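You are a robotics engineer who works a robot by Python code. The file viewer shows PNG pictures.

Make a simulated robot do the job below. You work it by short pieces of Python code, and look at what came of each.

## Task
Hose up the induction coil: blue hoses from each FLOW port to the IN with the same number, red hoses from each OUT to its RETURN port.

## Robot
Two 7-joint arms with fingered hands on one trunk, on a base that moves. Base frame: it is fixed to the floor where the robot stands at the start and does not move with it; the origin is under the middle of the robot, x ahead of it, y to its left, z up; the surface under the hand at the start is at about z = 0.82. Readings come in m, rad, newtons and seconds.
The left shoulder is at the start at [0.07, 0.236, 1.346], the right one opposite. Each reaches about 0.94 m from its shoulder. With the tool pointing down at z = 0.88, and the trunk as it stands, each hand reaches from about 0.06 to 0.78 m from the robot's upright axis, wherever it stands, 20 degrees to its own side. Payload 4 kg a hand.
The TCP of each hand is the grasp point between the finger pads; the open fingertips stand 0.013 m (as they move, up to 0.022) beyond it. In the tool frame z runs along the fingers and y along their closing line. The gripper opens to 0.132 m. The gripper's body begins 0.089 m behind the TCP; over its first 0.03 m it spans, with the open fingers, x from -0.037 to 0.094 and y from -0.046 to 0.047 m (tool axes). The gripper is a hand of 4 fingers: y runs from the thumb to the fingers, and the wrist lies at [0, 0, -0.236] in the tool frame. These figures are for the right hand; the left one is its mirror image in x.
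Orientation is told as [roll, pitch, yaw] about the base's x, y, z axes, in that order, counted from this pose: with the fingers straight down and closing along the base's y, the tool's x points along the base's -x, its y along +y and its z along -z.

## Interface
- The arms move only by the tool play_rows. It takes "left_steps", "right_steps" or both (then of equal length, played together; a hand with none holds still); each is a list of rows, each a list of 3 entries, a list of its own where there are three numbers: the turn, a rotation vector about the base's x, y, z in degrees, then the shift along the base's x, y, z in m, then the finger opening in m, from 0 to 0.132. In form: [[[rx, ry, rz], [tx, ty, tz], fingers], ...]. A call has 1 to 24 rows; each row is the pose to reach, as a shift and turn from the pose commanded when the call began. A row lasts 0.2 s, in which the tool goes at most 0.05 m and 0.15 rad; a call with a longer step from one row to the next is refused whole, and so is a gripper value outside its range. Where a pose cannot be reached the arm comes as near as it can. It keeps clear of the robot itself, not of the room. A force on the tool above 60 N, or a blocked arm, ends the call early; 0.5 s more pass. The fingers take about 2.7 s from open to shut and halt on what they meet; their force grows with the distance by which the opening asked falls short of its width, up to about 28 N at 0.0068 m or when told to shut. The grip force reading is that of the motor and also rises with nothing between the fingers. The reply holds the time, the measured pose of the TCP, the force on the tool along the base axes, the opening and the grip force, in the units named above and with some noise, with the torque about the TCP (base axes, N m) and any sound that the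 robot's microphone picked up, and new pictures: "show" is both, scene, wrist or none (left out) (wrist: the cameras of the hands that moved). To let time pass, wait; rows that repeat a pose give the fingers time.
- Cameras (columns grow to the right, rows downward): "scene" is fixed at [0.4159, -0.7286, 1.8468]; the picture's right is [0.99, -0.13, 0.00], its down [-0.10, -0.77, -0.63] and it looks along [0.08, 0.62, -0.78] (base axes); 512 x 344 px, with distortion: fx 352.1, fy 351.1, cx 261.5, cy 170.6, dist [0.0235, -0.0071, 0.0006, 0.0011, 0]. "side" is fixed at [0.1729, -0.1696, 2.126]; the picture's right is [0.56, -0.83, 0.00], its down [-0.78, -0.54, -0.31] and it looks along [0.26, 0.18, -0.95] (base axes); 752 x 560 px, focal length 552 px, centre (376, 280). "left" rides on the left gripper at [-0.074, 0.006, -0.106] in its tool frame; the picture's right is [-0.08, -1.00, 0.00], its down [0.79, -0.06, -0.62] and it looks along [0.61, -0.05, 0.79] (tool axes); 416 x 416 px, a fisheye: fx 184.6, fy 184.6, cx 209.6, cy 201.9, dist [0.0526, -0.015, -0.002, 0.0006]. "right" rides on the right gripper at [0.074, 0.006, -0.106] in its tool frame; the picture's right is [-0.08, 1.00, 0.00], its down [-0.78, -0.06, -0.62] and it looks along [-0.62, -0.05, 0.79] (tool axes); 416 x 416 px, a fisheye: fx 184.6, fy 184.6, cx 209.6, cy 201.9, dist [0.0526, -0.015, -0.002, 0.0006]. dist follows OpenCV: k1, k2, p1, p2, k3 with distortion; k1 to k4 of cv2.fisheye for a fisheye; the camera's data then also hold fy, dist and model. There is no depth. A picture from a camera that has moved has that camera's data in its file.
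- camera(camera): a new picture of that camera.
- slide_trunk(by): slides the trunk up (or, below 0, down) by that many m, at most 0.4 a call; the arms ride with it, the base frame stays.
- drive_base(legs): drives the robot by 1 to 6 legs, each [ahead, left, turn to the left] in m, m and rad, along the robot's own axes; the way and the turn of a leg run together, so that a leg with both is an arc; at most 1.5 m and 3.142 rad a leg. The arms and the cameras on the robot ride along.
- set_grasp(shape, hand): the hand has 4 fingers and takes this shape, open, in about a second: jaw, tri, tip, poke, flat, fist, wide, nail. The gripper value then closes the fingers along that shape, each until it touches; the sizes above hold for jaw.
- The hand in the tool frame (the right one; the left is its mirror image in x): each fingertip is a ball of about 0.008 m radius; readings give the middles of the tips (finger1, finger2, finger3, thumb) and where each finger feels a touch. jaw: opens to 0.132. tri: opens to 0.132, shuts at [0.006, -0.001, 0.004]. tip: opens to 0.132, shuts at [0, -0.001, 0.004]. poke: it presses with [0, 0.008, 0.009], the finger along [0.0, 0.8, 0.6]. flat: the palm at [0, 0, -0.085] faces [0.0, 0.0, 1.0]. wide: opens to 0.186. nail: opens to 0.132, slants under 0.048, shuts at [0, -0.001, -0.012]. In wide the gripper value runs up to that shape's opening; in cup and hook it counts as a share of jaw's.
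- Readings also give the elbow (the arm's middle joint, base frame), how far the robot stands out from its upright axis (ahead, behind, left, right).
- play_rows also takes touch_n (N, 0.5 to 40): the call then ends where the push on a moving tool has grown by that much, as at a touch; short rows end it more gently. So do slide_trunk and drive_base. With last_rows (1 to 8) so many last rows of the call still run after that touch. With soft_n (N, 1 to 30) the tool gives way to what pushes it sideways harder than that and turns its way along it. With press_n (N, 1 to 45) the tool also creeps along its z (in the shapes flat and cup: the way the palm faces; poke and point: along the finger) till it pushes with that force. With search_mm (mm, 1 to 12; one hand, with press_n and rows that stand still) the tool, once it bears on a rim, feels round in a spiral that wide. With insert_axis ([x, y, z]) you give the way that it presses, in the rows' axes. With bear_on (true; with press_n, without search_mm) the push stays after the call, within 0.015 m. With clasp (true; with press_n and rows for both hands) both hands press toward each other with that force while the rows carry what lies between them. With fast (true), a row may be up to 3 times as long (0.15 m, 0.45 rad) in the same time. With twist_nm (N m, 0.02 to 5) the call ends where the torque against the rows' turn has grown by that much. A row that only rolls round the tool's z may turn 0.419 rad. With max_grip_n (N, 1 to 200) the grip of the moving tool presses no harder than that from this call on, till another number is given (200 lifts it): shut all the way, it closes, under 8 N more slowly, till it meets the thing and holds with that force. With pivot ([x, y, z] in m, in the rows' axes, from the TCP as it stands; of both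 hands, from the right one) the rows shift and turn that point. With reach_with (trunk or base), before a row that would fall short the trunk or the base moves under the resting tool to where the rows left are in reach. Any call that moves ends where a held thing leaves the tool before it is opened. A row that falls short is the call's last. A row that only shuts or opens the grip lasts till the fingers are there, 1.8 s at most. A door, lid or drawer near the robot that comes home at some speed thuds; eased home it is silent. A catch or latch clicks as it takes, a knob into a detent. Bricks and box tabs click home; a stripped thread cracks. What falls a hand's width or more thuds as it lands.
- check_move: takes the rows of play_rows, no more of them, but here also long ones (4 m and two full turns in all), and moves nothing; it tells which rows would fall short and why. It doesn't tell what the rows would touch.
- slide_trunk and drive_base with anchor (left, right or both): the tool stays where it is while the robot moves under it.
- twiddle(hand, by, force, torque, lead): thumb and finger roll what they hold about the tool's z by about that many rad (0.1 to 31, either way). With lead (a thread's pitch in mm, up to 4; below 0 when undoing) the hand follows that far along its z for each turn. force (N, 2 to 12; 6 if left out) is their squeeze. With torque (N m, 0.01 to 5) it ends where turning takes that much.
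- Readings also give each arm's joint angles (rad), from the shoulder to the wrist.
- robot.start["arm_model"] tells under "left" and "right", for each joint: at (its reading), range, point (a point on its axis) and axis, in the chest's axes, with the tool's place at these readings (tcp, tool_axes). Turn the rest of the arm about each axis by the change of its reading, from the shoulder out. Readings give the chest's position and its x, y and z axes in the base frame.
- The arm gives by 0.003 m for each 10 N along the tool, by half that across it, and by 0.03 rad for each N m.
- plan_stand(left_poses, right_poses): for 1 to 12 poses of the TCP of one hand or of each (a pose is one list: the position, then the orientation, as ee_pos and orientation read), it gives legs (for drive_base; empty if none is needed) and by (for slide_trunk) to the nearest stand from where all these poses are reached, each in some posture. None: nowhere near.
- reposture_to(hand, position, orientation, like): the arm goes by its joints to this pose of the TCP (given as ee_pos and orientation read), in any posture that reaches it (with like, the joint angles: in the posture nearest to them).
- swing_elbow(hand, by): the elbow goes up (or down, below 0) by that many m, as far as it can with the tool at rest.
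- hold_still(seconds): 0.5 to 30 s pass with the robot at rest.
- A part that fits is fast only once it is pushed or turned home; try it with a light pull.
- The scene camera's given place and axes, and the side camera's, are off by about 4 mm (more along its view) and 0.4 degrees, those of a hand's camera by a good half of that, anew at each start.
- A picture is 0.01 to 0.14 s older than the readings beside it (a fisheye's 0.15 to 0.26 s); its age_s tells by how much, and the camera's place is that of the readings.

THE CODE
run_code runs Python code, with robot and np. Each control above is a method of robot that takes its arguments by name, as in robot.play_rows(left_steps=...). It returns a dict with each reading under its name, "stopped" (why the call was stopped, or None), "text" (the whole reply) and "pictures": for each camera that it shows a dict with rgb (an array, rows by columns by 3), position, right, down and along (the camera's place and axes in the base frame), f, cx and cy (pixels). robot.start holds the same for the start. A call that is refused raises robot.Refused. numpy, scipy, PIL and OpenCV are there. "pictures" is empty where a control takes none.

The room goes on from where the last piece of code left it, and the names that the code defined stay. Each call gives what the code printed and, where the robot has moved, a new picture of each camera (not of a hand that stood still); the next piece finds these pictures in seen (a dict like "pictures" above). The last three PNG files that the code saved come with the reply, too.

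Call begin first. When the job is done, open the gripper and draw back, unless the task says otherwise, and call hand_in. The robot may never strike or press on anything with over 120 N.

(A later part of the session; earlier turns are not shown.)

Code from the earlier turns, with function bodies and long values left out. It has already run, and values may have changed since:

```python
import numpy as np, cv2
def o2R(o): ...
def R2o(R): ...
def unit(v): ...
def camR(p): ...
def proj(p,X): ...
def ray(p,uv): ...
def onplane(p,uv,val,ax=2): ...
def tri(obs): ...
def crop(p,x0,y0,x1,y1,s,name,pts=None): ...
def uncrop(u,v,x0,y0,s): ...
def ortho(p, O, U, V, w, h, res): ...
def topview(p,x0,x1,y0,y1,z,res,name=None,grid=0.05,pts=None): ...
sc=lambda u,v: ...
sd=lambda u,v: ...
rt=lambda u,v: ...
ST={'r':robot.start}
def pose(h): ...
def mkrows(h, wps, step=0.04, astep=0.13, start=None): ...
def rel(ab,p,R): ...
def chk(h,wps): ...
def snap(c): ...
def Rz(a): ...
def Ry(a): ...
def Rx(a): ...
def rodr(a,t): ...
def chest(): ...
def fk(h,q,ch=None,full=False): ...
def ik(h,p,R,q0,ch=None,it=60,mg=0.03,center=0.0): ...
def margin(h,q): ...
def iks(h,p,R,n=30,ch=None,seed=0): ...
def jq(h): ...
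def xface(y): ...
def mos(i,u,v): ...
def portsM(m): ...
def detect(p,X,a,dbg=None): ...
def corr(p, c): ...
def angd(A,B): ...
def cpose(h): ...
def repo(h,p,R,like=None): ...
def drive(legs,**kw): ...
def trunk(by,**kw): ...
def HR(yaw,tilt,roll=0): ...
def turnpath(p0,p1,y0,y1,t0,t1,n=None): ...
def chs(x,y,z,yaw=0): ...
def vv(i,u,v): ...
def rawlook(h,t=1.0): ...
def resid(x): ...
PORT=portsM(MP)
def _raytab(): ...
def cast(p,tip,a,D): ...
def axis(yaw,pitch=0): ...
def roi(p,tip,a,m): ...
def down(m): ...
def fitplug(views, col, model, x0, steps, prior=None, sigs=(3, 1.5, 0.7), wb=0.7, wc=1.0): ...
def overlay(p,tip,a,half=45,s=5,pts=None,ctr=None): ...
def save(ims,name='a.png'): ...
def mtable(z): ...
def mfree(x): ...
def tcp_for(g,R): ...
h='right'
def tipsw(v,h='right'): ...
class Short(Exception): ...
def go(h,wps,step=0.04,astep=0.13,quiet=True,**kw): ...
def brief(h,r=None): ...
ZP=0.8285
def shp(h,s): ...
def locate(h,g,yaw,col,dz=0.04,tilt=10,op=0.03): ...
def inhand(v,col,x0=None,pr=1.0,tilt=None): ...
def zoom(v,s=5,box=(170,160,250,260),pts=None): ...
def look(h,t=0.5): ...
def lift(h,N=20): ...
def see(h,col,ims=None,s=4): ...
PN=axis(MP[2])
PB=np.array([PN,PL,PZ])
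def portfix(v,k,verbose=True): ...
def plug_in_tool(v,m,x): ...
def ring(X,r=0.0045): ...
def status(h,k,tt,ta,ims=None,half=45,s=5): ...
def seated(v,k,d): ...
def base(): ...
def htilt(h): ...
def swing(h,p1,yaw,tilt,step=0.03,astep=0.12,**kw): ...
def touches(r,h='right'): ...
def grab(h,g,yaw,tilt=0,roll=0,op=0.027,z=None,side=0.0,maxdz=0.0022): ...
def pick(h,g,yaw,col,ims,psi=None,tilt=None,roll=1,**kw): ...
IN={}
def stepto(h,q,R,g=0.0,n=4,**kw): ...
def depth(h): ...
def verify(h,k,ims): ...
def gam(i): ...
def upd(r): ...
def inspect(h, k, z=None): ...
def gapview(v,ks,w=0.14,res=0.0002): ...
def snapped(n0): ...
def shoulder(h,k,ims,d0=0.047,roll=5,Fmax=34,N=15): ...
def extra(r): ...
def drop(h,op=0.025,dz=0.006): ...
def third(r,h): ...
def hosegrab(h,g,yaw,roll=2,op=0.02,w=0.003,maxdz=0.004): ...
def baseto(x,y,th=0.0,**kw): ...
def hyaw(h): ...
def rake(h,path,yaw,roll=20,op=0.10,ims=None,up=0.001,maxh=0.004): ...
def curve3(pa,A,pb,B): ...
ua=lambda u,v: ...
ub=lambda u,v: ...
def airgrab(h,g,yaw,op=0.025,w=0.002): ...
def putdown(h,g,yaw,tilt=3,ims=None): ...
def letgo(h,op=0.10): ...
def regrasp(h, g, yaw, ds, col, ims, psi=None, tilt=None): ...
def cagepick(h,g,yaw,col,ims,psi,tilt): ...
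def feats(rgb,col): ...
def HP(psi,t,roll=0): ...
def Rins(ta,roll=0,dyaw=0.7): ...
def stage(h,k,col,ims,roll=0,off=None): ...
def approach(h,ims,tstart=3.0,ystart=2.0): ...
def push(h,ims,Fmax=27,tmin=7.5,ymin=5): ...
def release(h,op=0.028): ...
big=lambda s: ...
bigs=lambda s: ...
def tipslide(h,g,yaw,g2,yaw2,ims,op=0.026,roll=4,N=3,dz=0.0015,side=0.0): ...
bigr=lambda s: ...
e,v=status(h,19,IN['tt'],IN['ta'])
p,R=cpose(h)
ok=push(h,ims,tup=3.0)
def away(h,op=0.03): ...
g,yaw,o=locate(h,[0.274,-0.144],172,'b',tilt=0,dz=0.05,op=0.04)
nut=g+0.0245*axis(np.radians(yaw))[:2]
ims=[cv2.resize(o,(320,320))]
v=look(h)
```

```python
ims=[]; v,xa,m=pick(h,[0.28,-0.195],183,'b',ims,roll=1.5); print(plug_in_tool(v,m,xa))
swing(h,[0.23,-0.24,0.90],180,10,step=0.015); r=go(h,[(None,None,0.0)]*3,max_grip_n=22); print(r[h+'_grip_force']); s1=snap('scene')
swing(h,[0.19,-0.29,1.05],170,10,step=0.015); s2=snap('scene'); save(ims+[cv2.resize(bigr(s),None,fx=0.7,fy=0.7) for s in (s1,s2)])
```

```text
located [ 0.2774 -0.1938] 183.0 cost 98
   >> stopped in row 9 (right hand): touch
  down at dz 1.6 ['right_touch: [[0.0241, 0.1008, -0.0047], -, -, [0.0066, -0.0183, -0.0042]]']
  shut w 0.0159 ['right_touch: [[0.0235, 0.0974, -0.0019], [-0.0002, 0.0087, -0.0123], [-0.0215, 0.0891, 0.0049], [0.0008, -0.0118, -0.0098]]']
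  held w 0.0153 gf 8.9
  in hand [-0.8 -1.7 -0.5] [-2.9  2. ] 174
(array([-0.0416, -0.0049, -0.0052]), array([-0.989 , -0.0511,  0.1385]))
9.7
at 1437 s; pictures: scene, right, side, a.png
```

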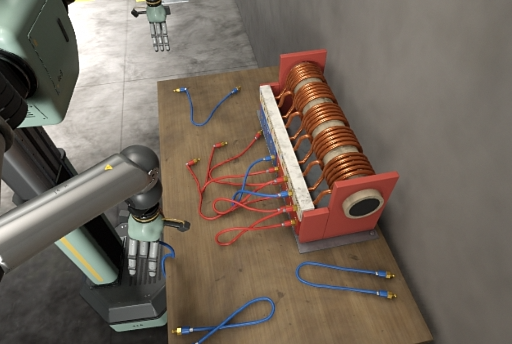

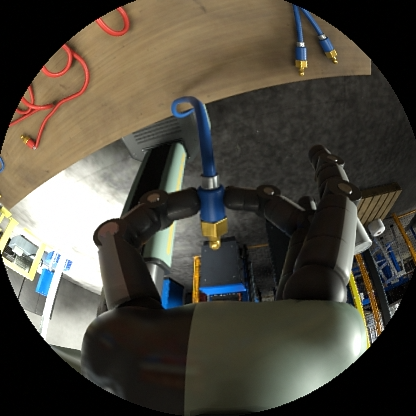

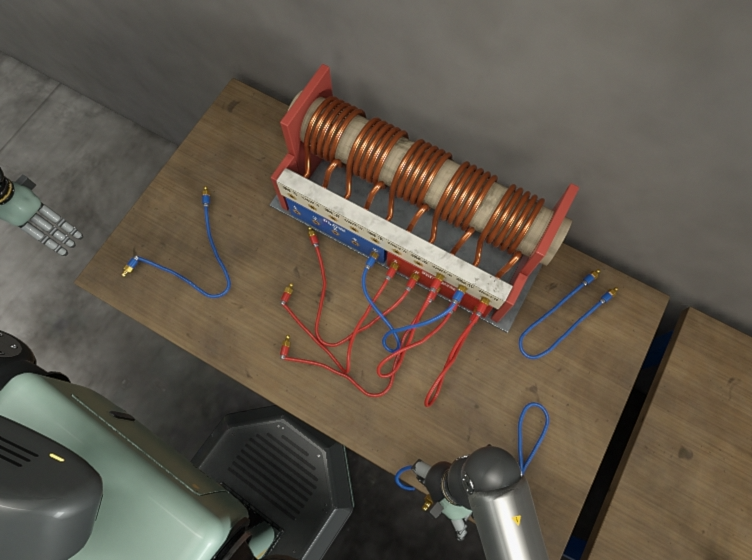

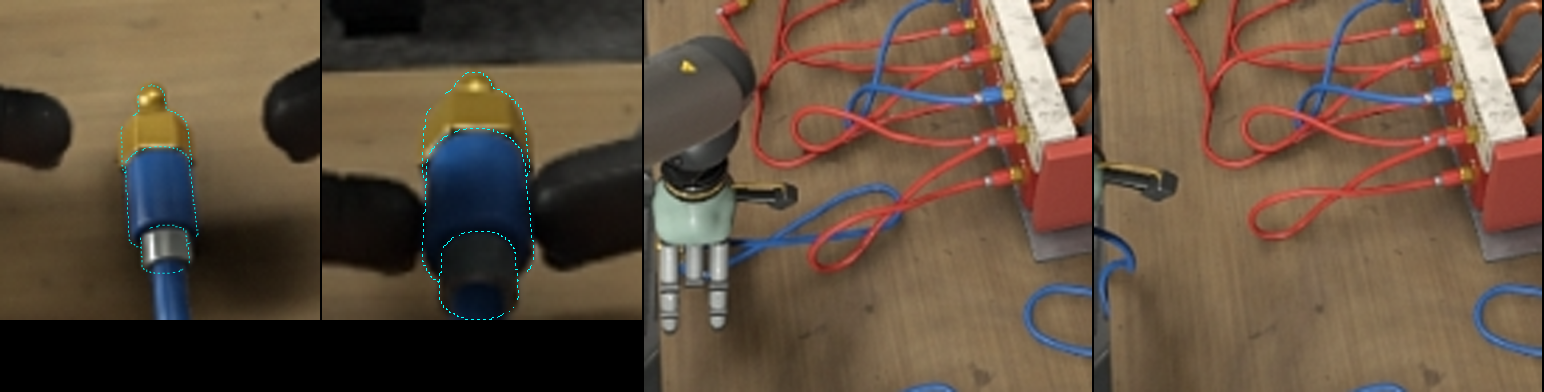

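```python
swing(h,[0.22,-0.28,1.12],90,10,step=0.02); swing(h,[0.26,-0.26,1.2],10,10,step=0.02)
print(chk(h,[([0.33,-0.22,1.30],HR(10,10),None),([0.36,-0.2,1.36],HR(10,10),None)]))
s1=snap('scene'); ims=[]; v,xa,m=see(h,'b',ims); save(ims)
```

```text
every row is in reach
right fingertips at the last pose, as now bent (base frame): [[0.323, -0.127, 1.352], [0.354, -0.186, 1.371], [0.368, -0.119, 1.36], [0.358, -0.216, 1.373]]
  in hand [-1.  -2.  -1.4] [ 1.3 23.3] 202
at 1448 s; pictures: scene, right, side, a.png
```

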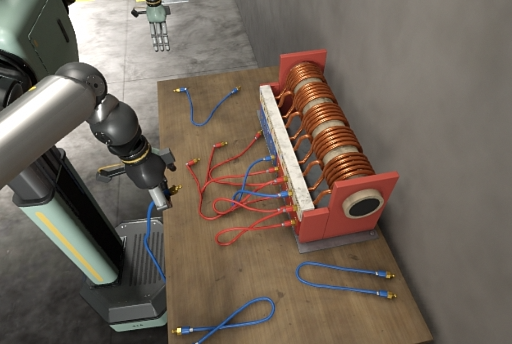

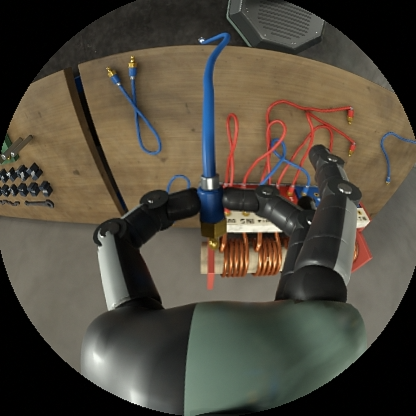

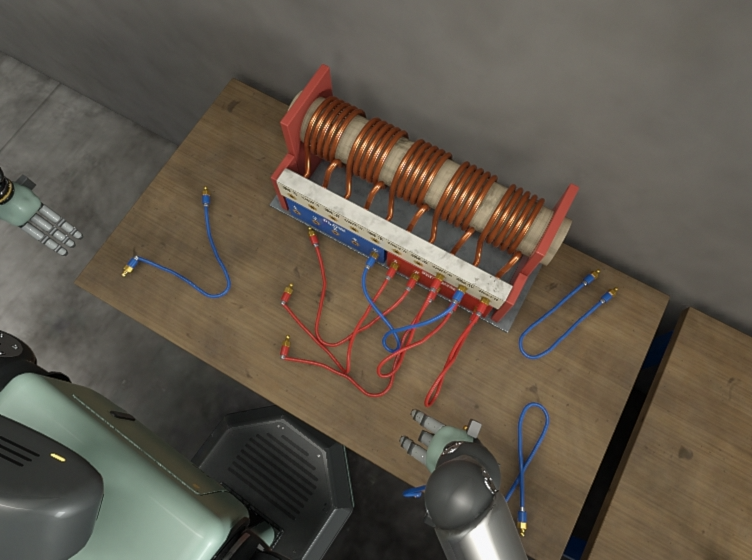

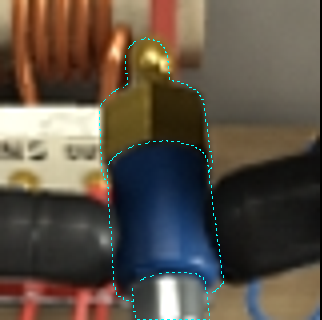

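```python
swing(h,[0.26,-0.26,1.36],10,10,step=0.02); swing(h,[0.33,-0.23,1.36],10,10,step=0.012); go(h,[(None,None,None)]*8); v=look(h); s1=snap('scene'); save([zoom(v,4,(160,10,280,130)),bigr(s1)])
```

```text
>> right hand out of reach, approached as far as the arm can: row 5 (row 5: joint 1, 5 at its end (1 is at the shoulder); short by 0.01 m and 0.0 rad)
right t 1452.3 pos [0.262, -0.2562, 1.2767] o [-0.012, -0.172, 0.177] F [0.1, 0.3, -0.7] w 0.0116 gf 21.7 q [ 2.96  1.2  -2.45  2.46 -1.46  0.47  0.93]
Traceback (most recent call last):
  File "code124", line 1, in <module>
    swing(h,[0.26,-0.26,1.36],10,10,step=0.02); swing(h,[0.33,-0.23,1.36],10,10,step=0.012); go(h,[(None,None,None)]*8); v=look(h); s1=snap('scene'); save([zoom(v,4,(160,10,280,130)),bigr(s1)])
    ~~~~~^^^^^^^^^^^^^^^^^^^^^^^^^^^^^^^^^^^^^
  File "code43", line 10, in swing
    p,R=cpose(h); return go(h,turnpath(p,p1,hyaw(h),yaw,htilt(h),tilt),step=step,astep=astep,**kw)
                         ~~^^^^^^^^^^^^^^^^^^^^^^^^^^^^^^^^^^^^^^^^^^^^^^^^^^^^^^^^^^^^^^^^^^^^^^^
  File "code26", line 11, in go
    CMD[h]=None; brief(h,r); raise Short('fell short')
                             ^^^^^^^^^^^^^^^^^^^^^^^^^
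Short: fell short
at 1452 s; pictures: scene, right, side
```

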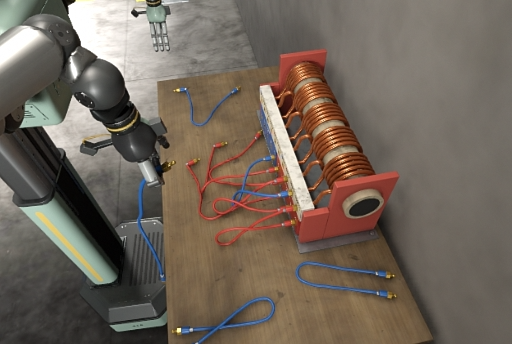

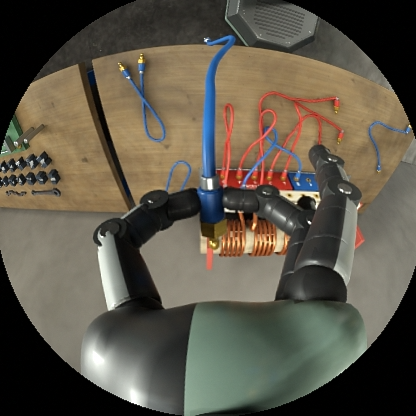

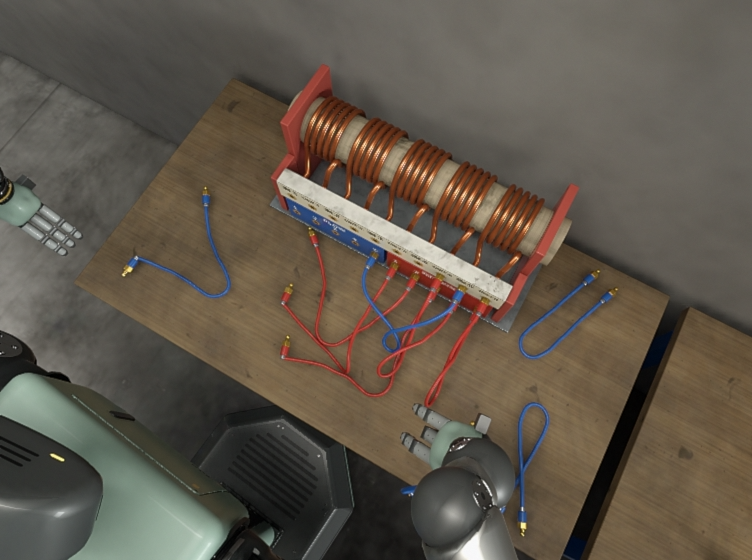

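```python
r=swing(h,[0.32,-0.24,1.30],10,10,step=0.012,touch_n=4); print(r[h+'_force']); r=swing(h,[0.37,-0.22,1.34],10,10,step=0.012,touch_n=4); go(h,[(None,None,None)]*8); v=look(h); s1=snap('scene'); save([zoom(v,4,(160,10,280,130)),bigr(s1)])
```

```text
[0.3, -0.2, -0.7]
at 1463 s; pictures: scene, right, side, a.png
```

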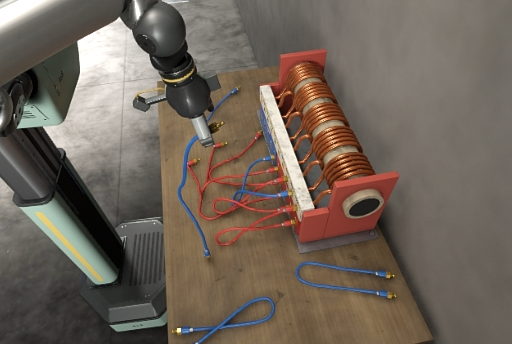

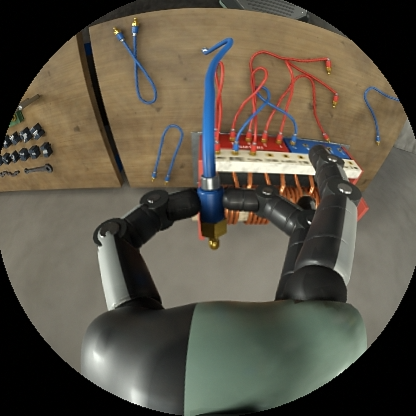

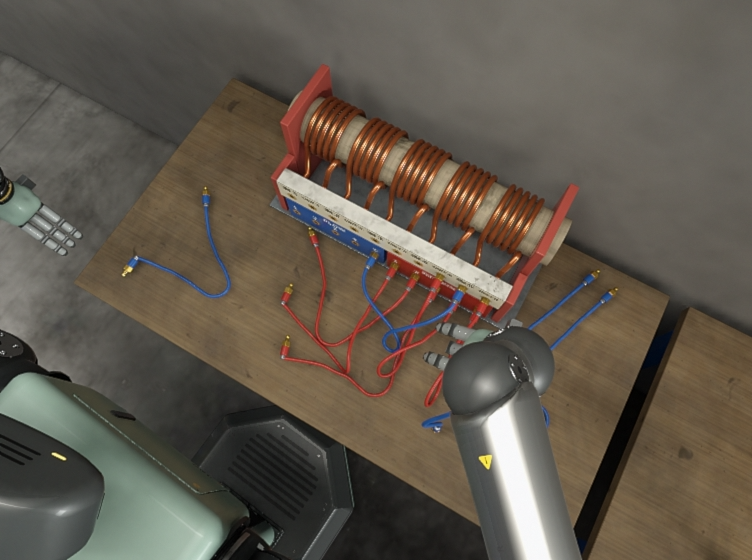

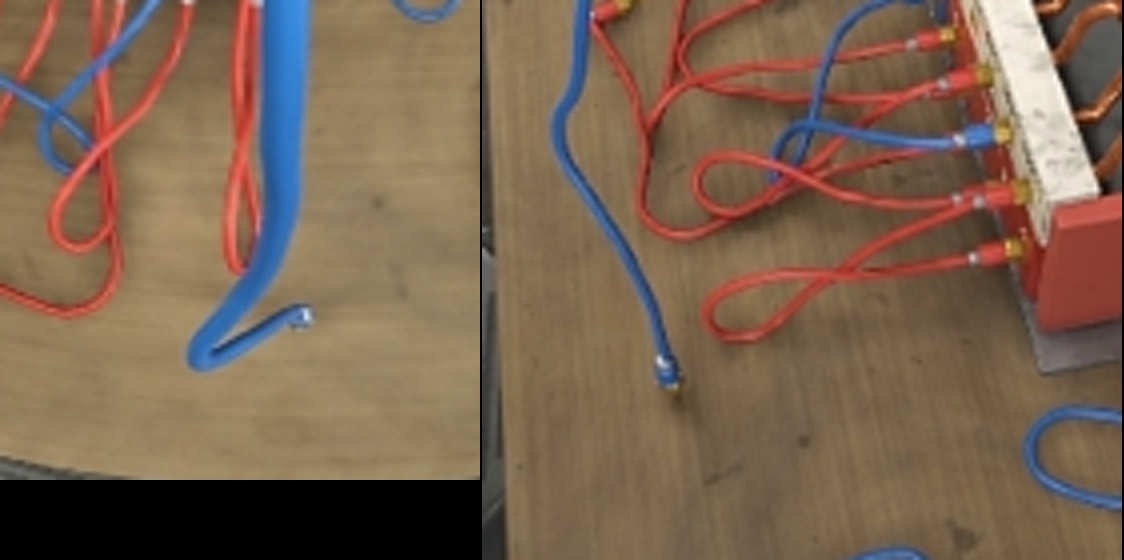

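```python
baseto(-0.16,0.115,0); go(h,[(None,None,None)]*5); print(pose(h)[0])
R=HR(10,10); go(h,[([0.325,-0.175,1.31],R,None),([0.375,-0.135,1.26],R,None),([0.42,-0.09,1.19],R,None)],step=0.012); s1=snap('scene')
go(h,[([0.40,-0.07,1.10],R,None)],step=0.012); baseto(-0.11,0.15,0); s2=snap('scene')
ims=[]; xa=stage(h,16,'b',ims); save([cv2.resize(bigr(s),None,fx=0.7,fy=0.7) for s in (s1,s2)]+ims)
```

```text
base [-0.158, 0.1147, -0.008] None
[ 0.3124 -0.1835  1.3403]
base [-0.111, 0.1517, 0.006] None
  in hand [-1.3 -1.9 -1.2] [ 0.6 19.4] 221
at 1478 s; pictures: scene, right, left, side, a.png
```

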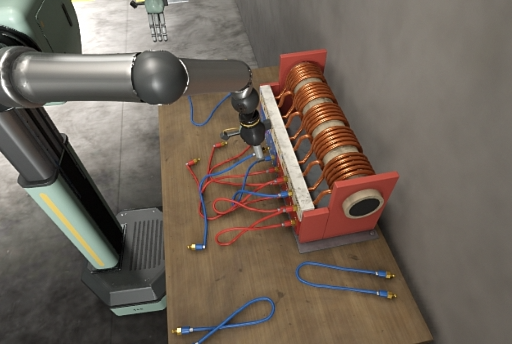

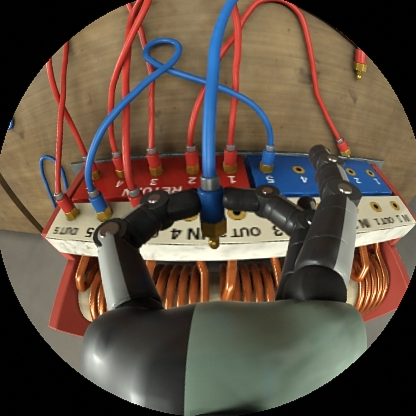

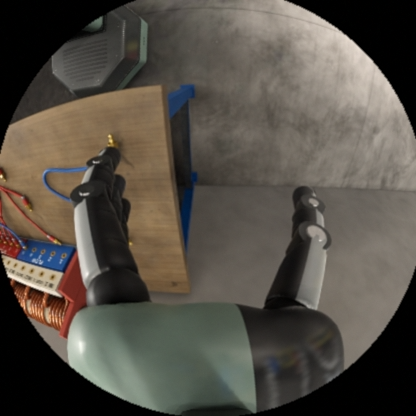

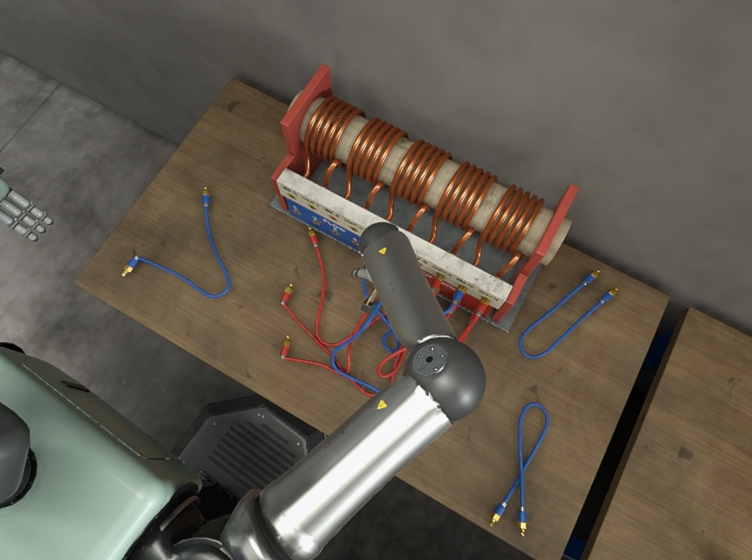

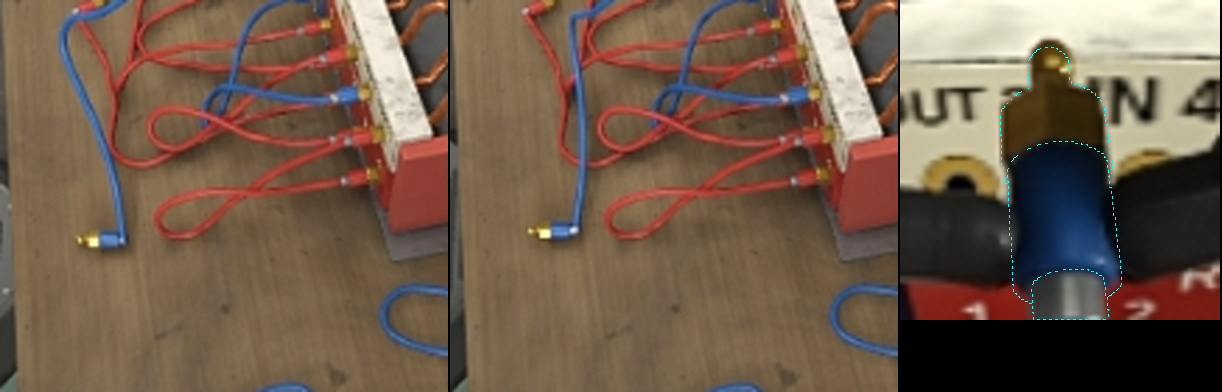

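```python
ims=[]; approach(h,ims); print(touches(ST['r'],h)); save(ims)
```

```text
hand yaw,tilt [ 0.2 -9.4] -> [ 2.  -1.4]
  ports [13, 16] shift(n,l,z) mm [-0.5  1.   0.8] res 0.03
  tip-port (n,l,z) mm [-18.2  -0.8   0.8] axis [0.989 0.04  0.143] F [ 0.1  0.1 -0.6] ee-cam [ 1.5 -0.4 -1.4] cmd-cam [ 3.6 -0.4 -1.4]
  ports [13] shift(n,l,z) mm [ 0.4 -0.5 -0.4] res 0.02
  tip-port (n,l,z) mm [-4.5 -0.4 -0.8] axis [0.989 0.039 0.145] F [-0.5 -0.1 -0.6] ee-cam [-1.4  0.6  1. ] cmd-cam [2.2 1.5 0.1]
['right_touch: [-, [0.0008, 0.0076, -0.0108], -, [0.0014, -0.01, -0.0104]]']
at 1482 s; pictures: scene, right, side, a.png
```

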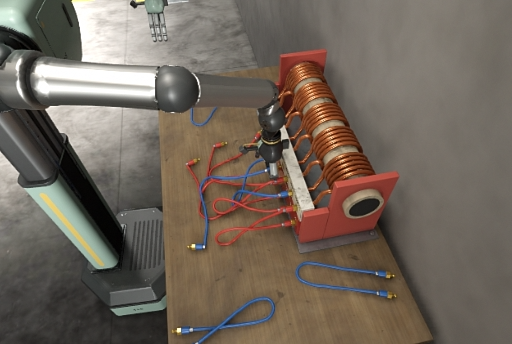

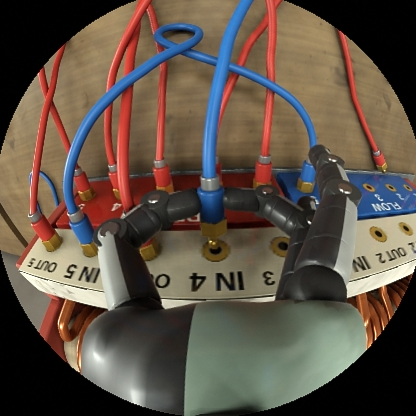

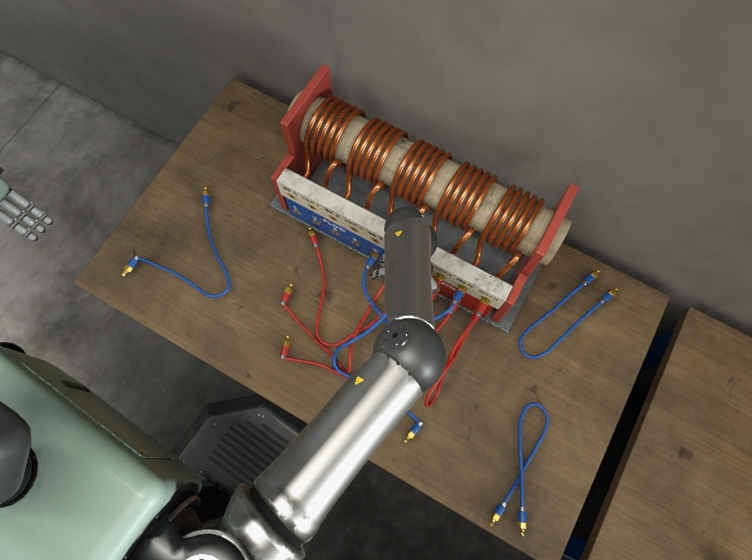

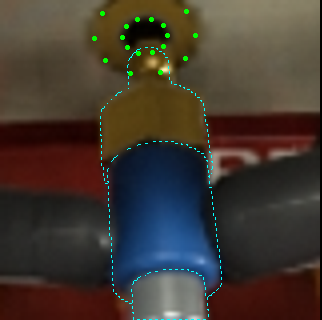

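```python
ims=[]; ok=push(h,ims); print('ok',ok)
if ok: release(h); away(h)
save(ims)
```

```text
## heard: snap
   -2:-1/-0/-0 1:-2/-0/-0 3:-2/0/-0 5:-4/1/-0 7:-6/0/-2 9:-8/-1/-2 11:-6/-0/-2 14:-7/-1/-2 16:-12/-1/1 18:-16/-1/1 20:-18/-1/2 21:-20/-2/1 23:-23/-1/2 25:-23/-0/1 27:-19/-1/1 T [0.06, -0.16, 0.17] gf 27.7 3rd
  depth [16.7  2.5 10.3] snap True
ok True
  released [-5.6 -0.2 -0.6] [-1.2  3.4  0.7] 0.029 ['right_touch: [-, -, -, [0.0015, -0.0535, -0.0142]]']
at 1505 s; pictures: scene, right, side, a.png
```

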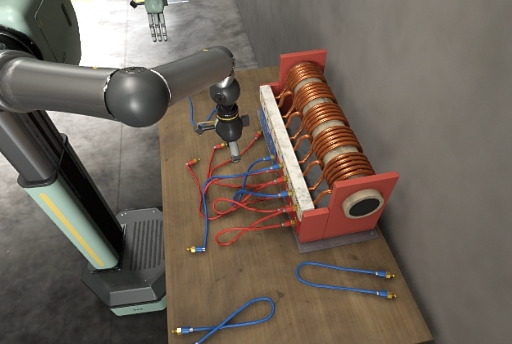

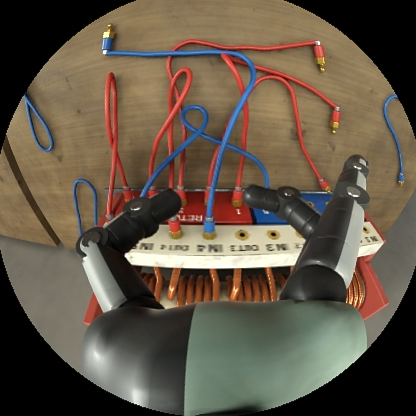

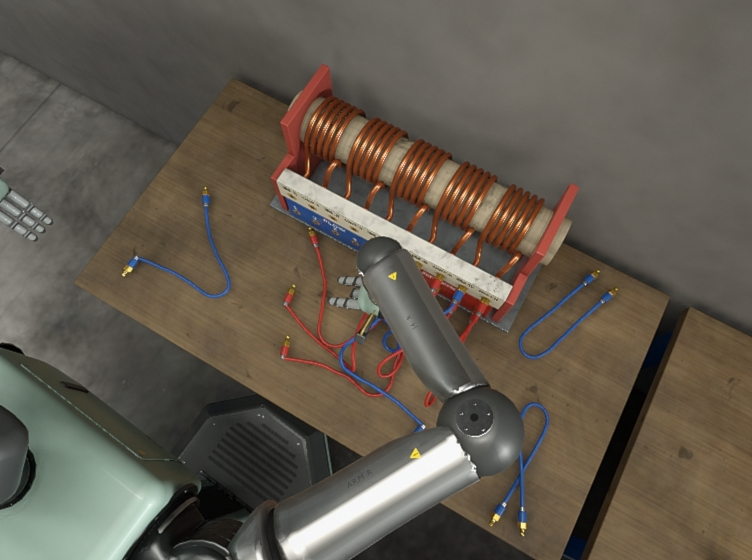

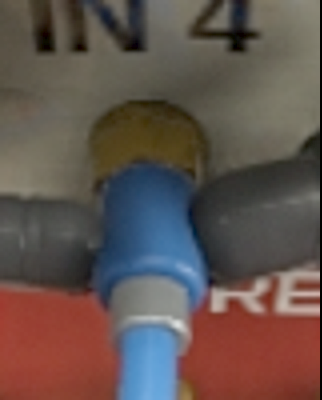

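```python
baseto(-0.11,0.30,0); swing(h,[0.43,0.20,1.03],30,0); v=look(h); topview(v,0.15,0.60,-0.10,0.48,0.826,0.0006,'t1.png')
swing(h,[0.44,0.22,0.96],50,5); v2=look(h); x,c=fitplug([v2],'r',mtable(ZP),[0.495,0.26,np.radians(50)],[.0005,.0005,.02]); print(x[:2],np.degrees(x[2]),c); save([overlay(v2,*mtable(ZP)(x),half=50,s=4)])
print(PORT[:5].round(3))
```

```text
base [-0.1093, 0.3007, -0.001] None
[0.52   0.2557] 56.15039054203454 36.67165756225586
[[0.548 0.327 0.87 ]
 [0.553 0.271 0.87 ]
 [0.558 0.215 0.87 ]
 [0.562 0.159 0.87 ]
 [0.567 0.103 0.87 ]]
at 1510 s; pictures: scene, right, left, side, t1.png, a.png
```

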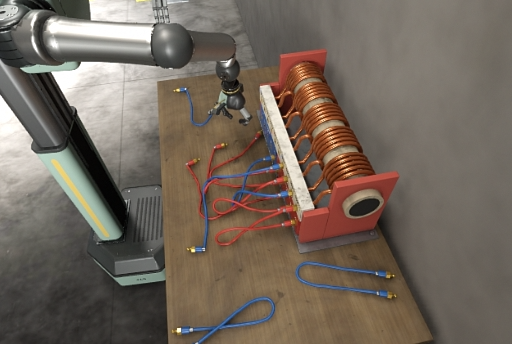

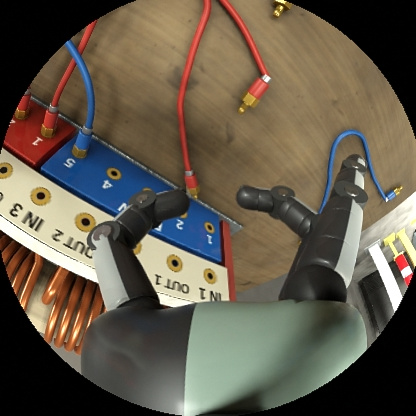

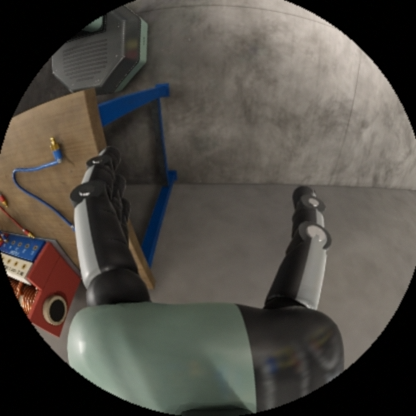

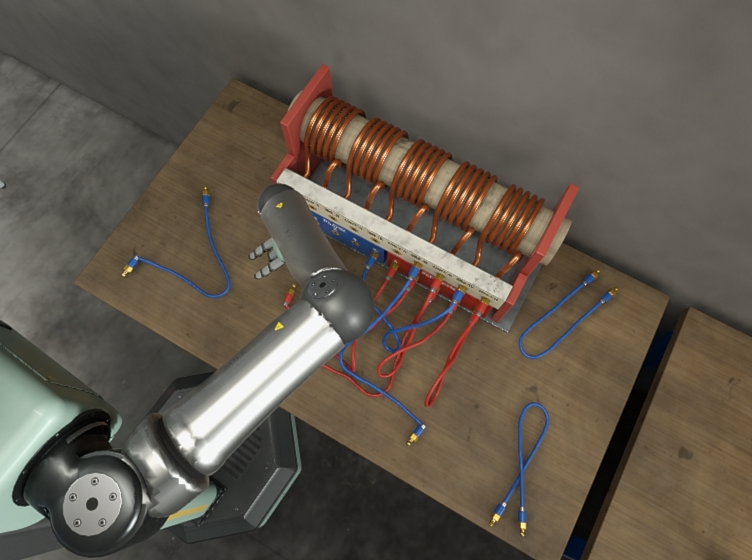

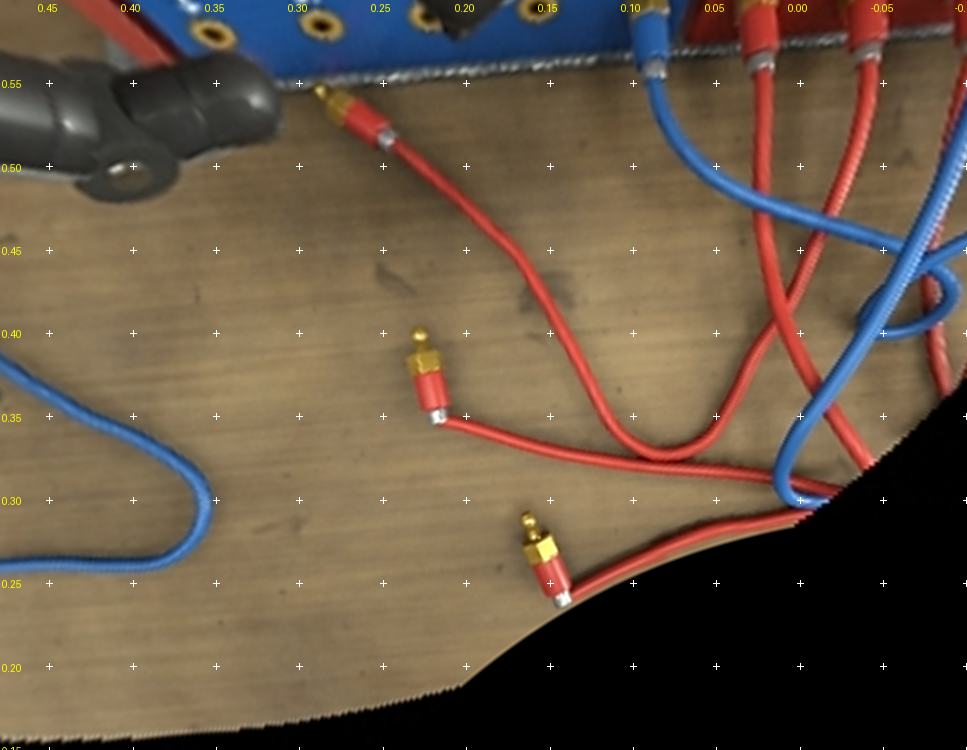

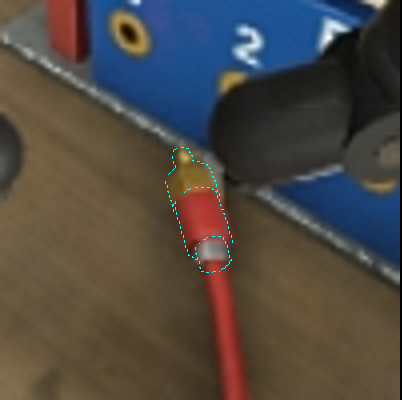

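```python
swing(h,[0.465,0.19,0.92],36,0); v=look(h); topview(v,0.36,0.56,0.10,0.30,0.823,0.0004,'t1.png')
```

```text
at 1512 s; pictures: scene, right, side, t1.png
```

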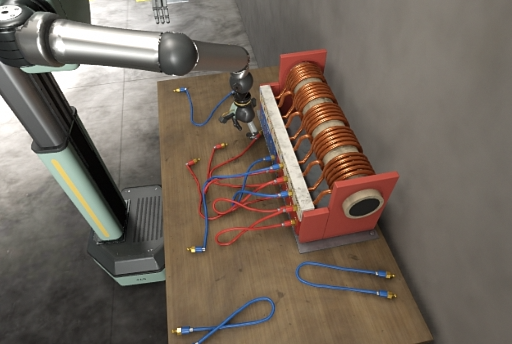

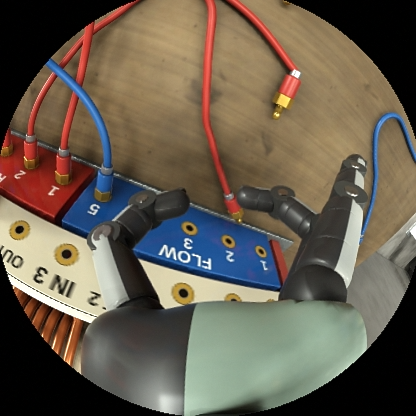

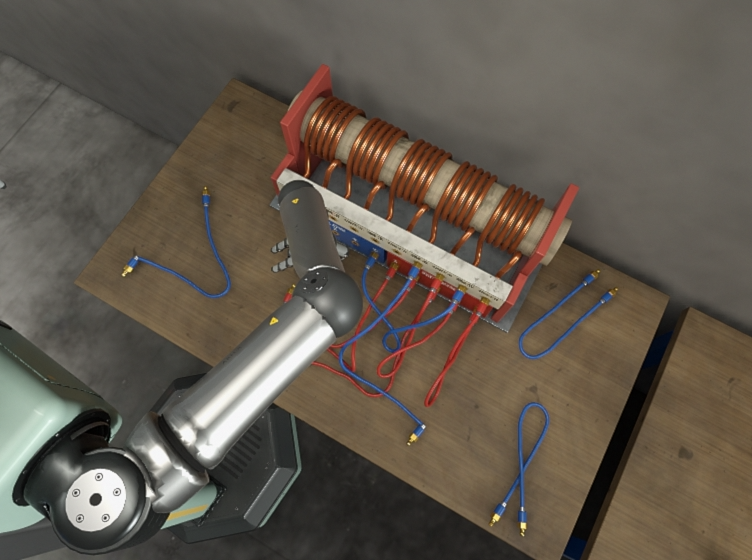

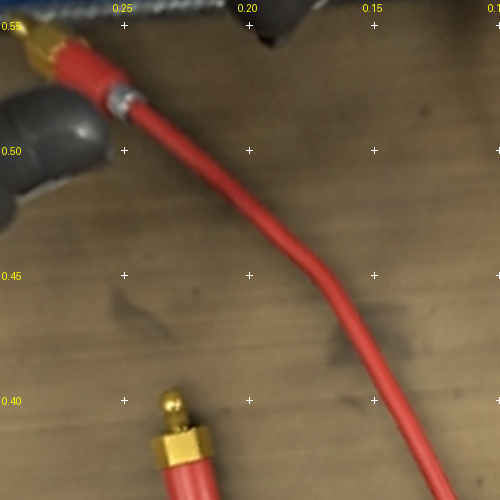

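```python
ims=list(hosegrab(h,[0.474,0.197],40,roll=2,op=0.02,w=0.002))
p,R=cpose(h); go(h,[(p+[-0.005,0,0.025],R,None)],step=0.008); p,R=cpose(h)
go(h,[([0.43,0.235,p[2]],HR(60,0,2),None),([0.385,0.245,p[2]],HR(75,0,2),None)],step=0.008,astep=0.06); go(h,[(None,None,None)]*3)
v=look(h); save(ims); topview(v,0.25,0.58,0.10,0.48,0.826,0.0005,'t1.png')
```

```text
>> stopped in row 9 (right hand): touch
  down dz -0.3
  hose w 0.0 5.0 ['right_touch: [[0.0233, 0.0909, 0.0028], -, [-0.0233, 0.0918, 0.0024], -]']
  lifted 0.0 4.6 []
at 1527 s; pictures: scene, right, side, a.png, t1.png
```

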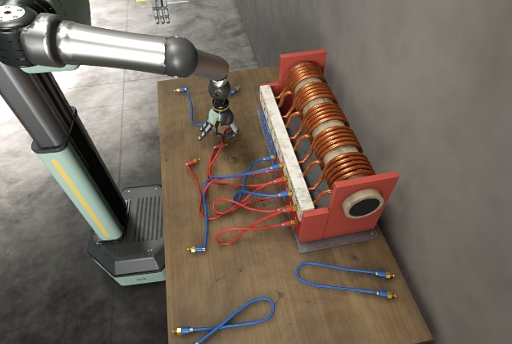

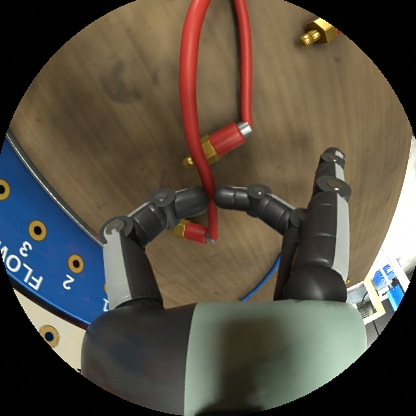

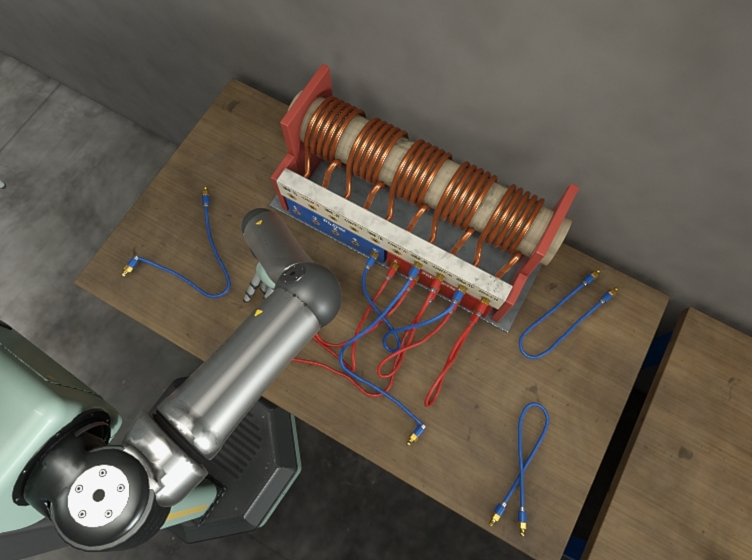

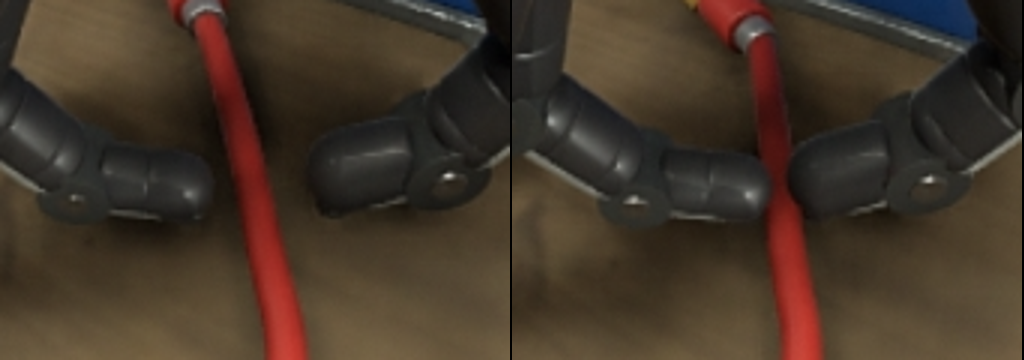

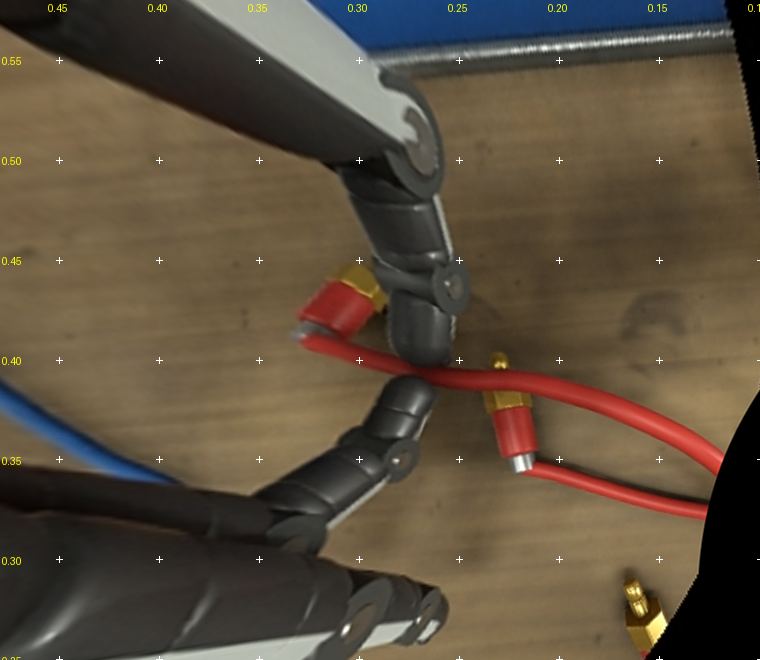

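```python
p,R=cpose(h); go(h,[([0.35,0.255,p[2]],HR(70,0,2),None),([0.325,0.24,p[2]-0.005],HR(65,0,2),None)],step=0.008,astep=0.06); go(h,[(None,None,None)]*2)
go(h,[(None,None,0.02)]*4); letgo(h,0.09); swing(h,[0.37,0.27,0.98],40,0)
v=look(h); topview(v,0.20,0.58,0.0,0.50,0.826,0.0005,'t1.png')
```

```text
at 1537 s; pictures: scene, right, side, t1.png
```

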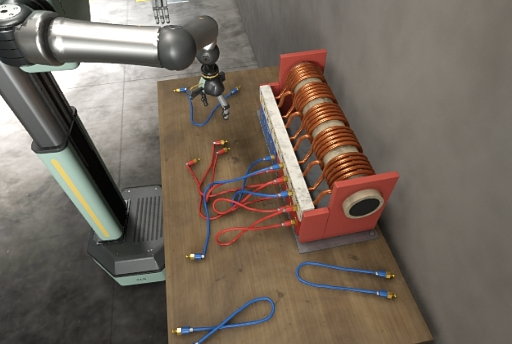

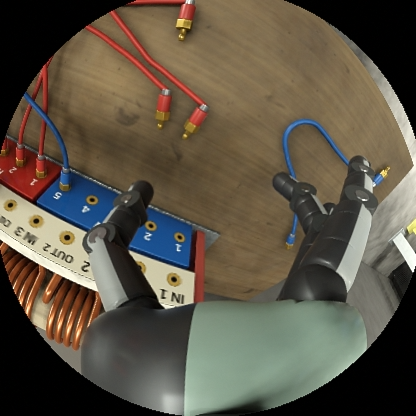

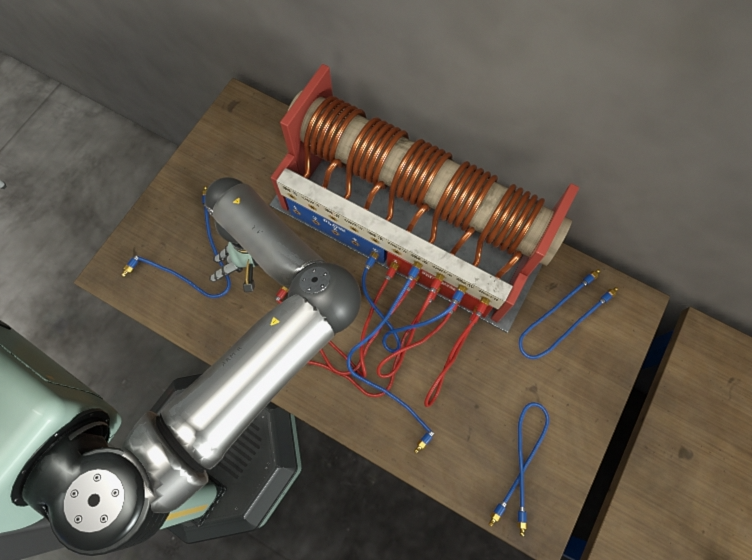

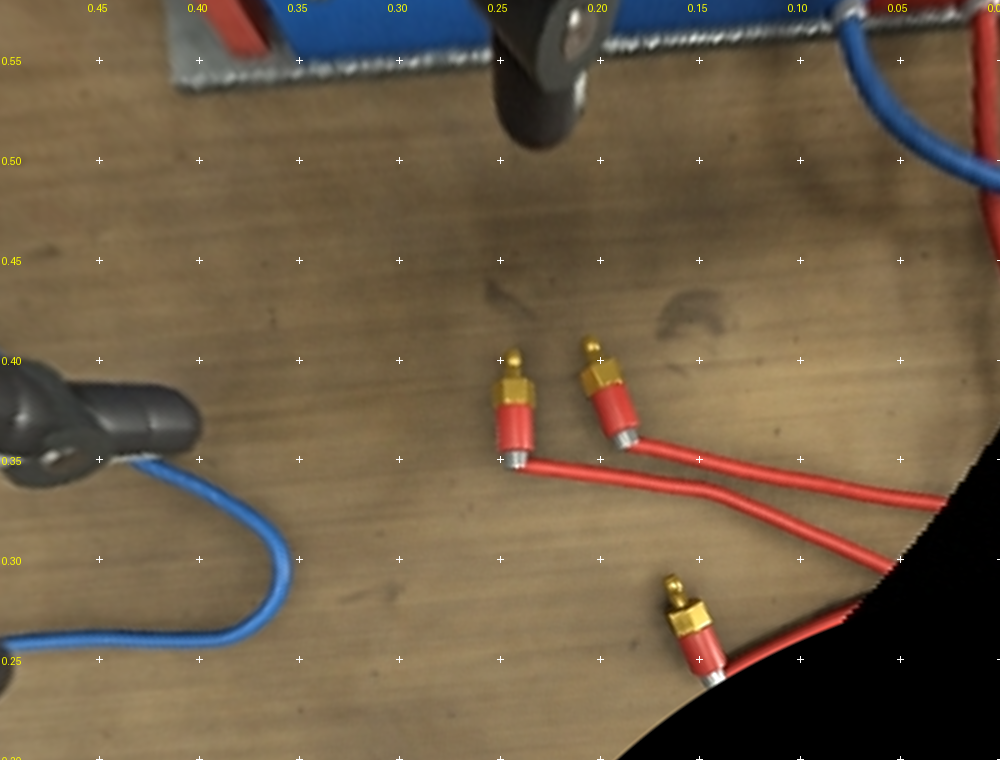

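```python
baseto(-0.12,0.20,0); swing(h,[0.38,0.03,1.08],0,0); go(h,[(None,None,0.11)]*4); v=look(h); topview(v,0.16,0.60,-0.32,0.32,0.83,0.0006,'t1.png')
s=snap('scene'); save([cv2.resize(s['rgb'][125:275,170:320],None,fx=6,fy=6,interpolation=cv2.INTER_CUBIC)])
```

```text
base [-0.1189, 0.2018, 0.001] None
at 1544 s; pictures: scene, right, left, side, t1.png, a.png
```

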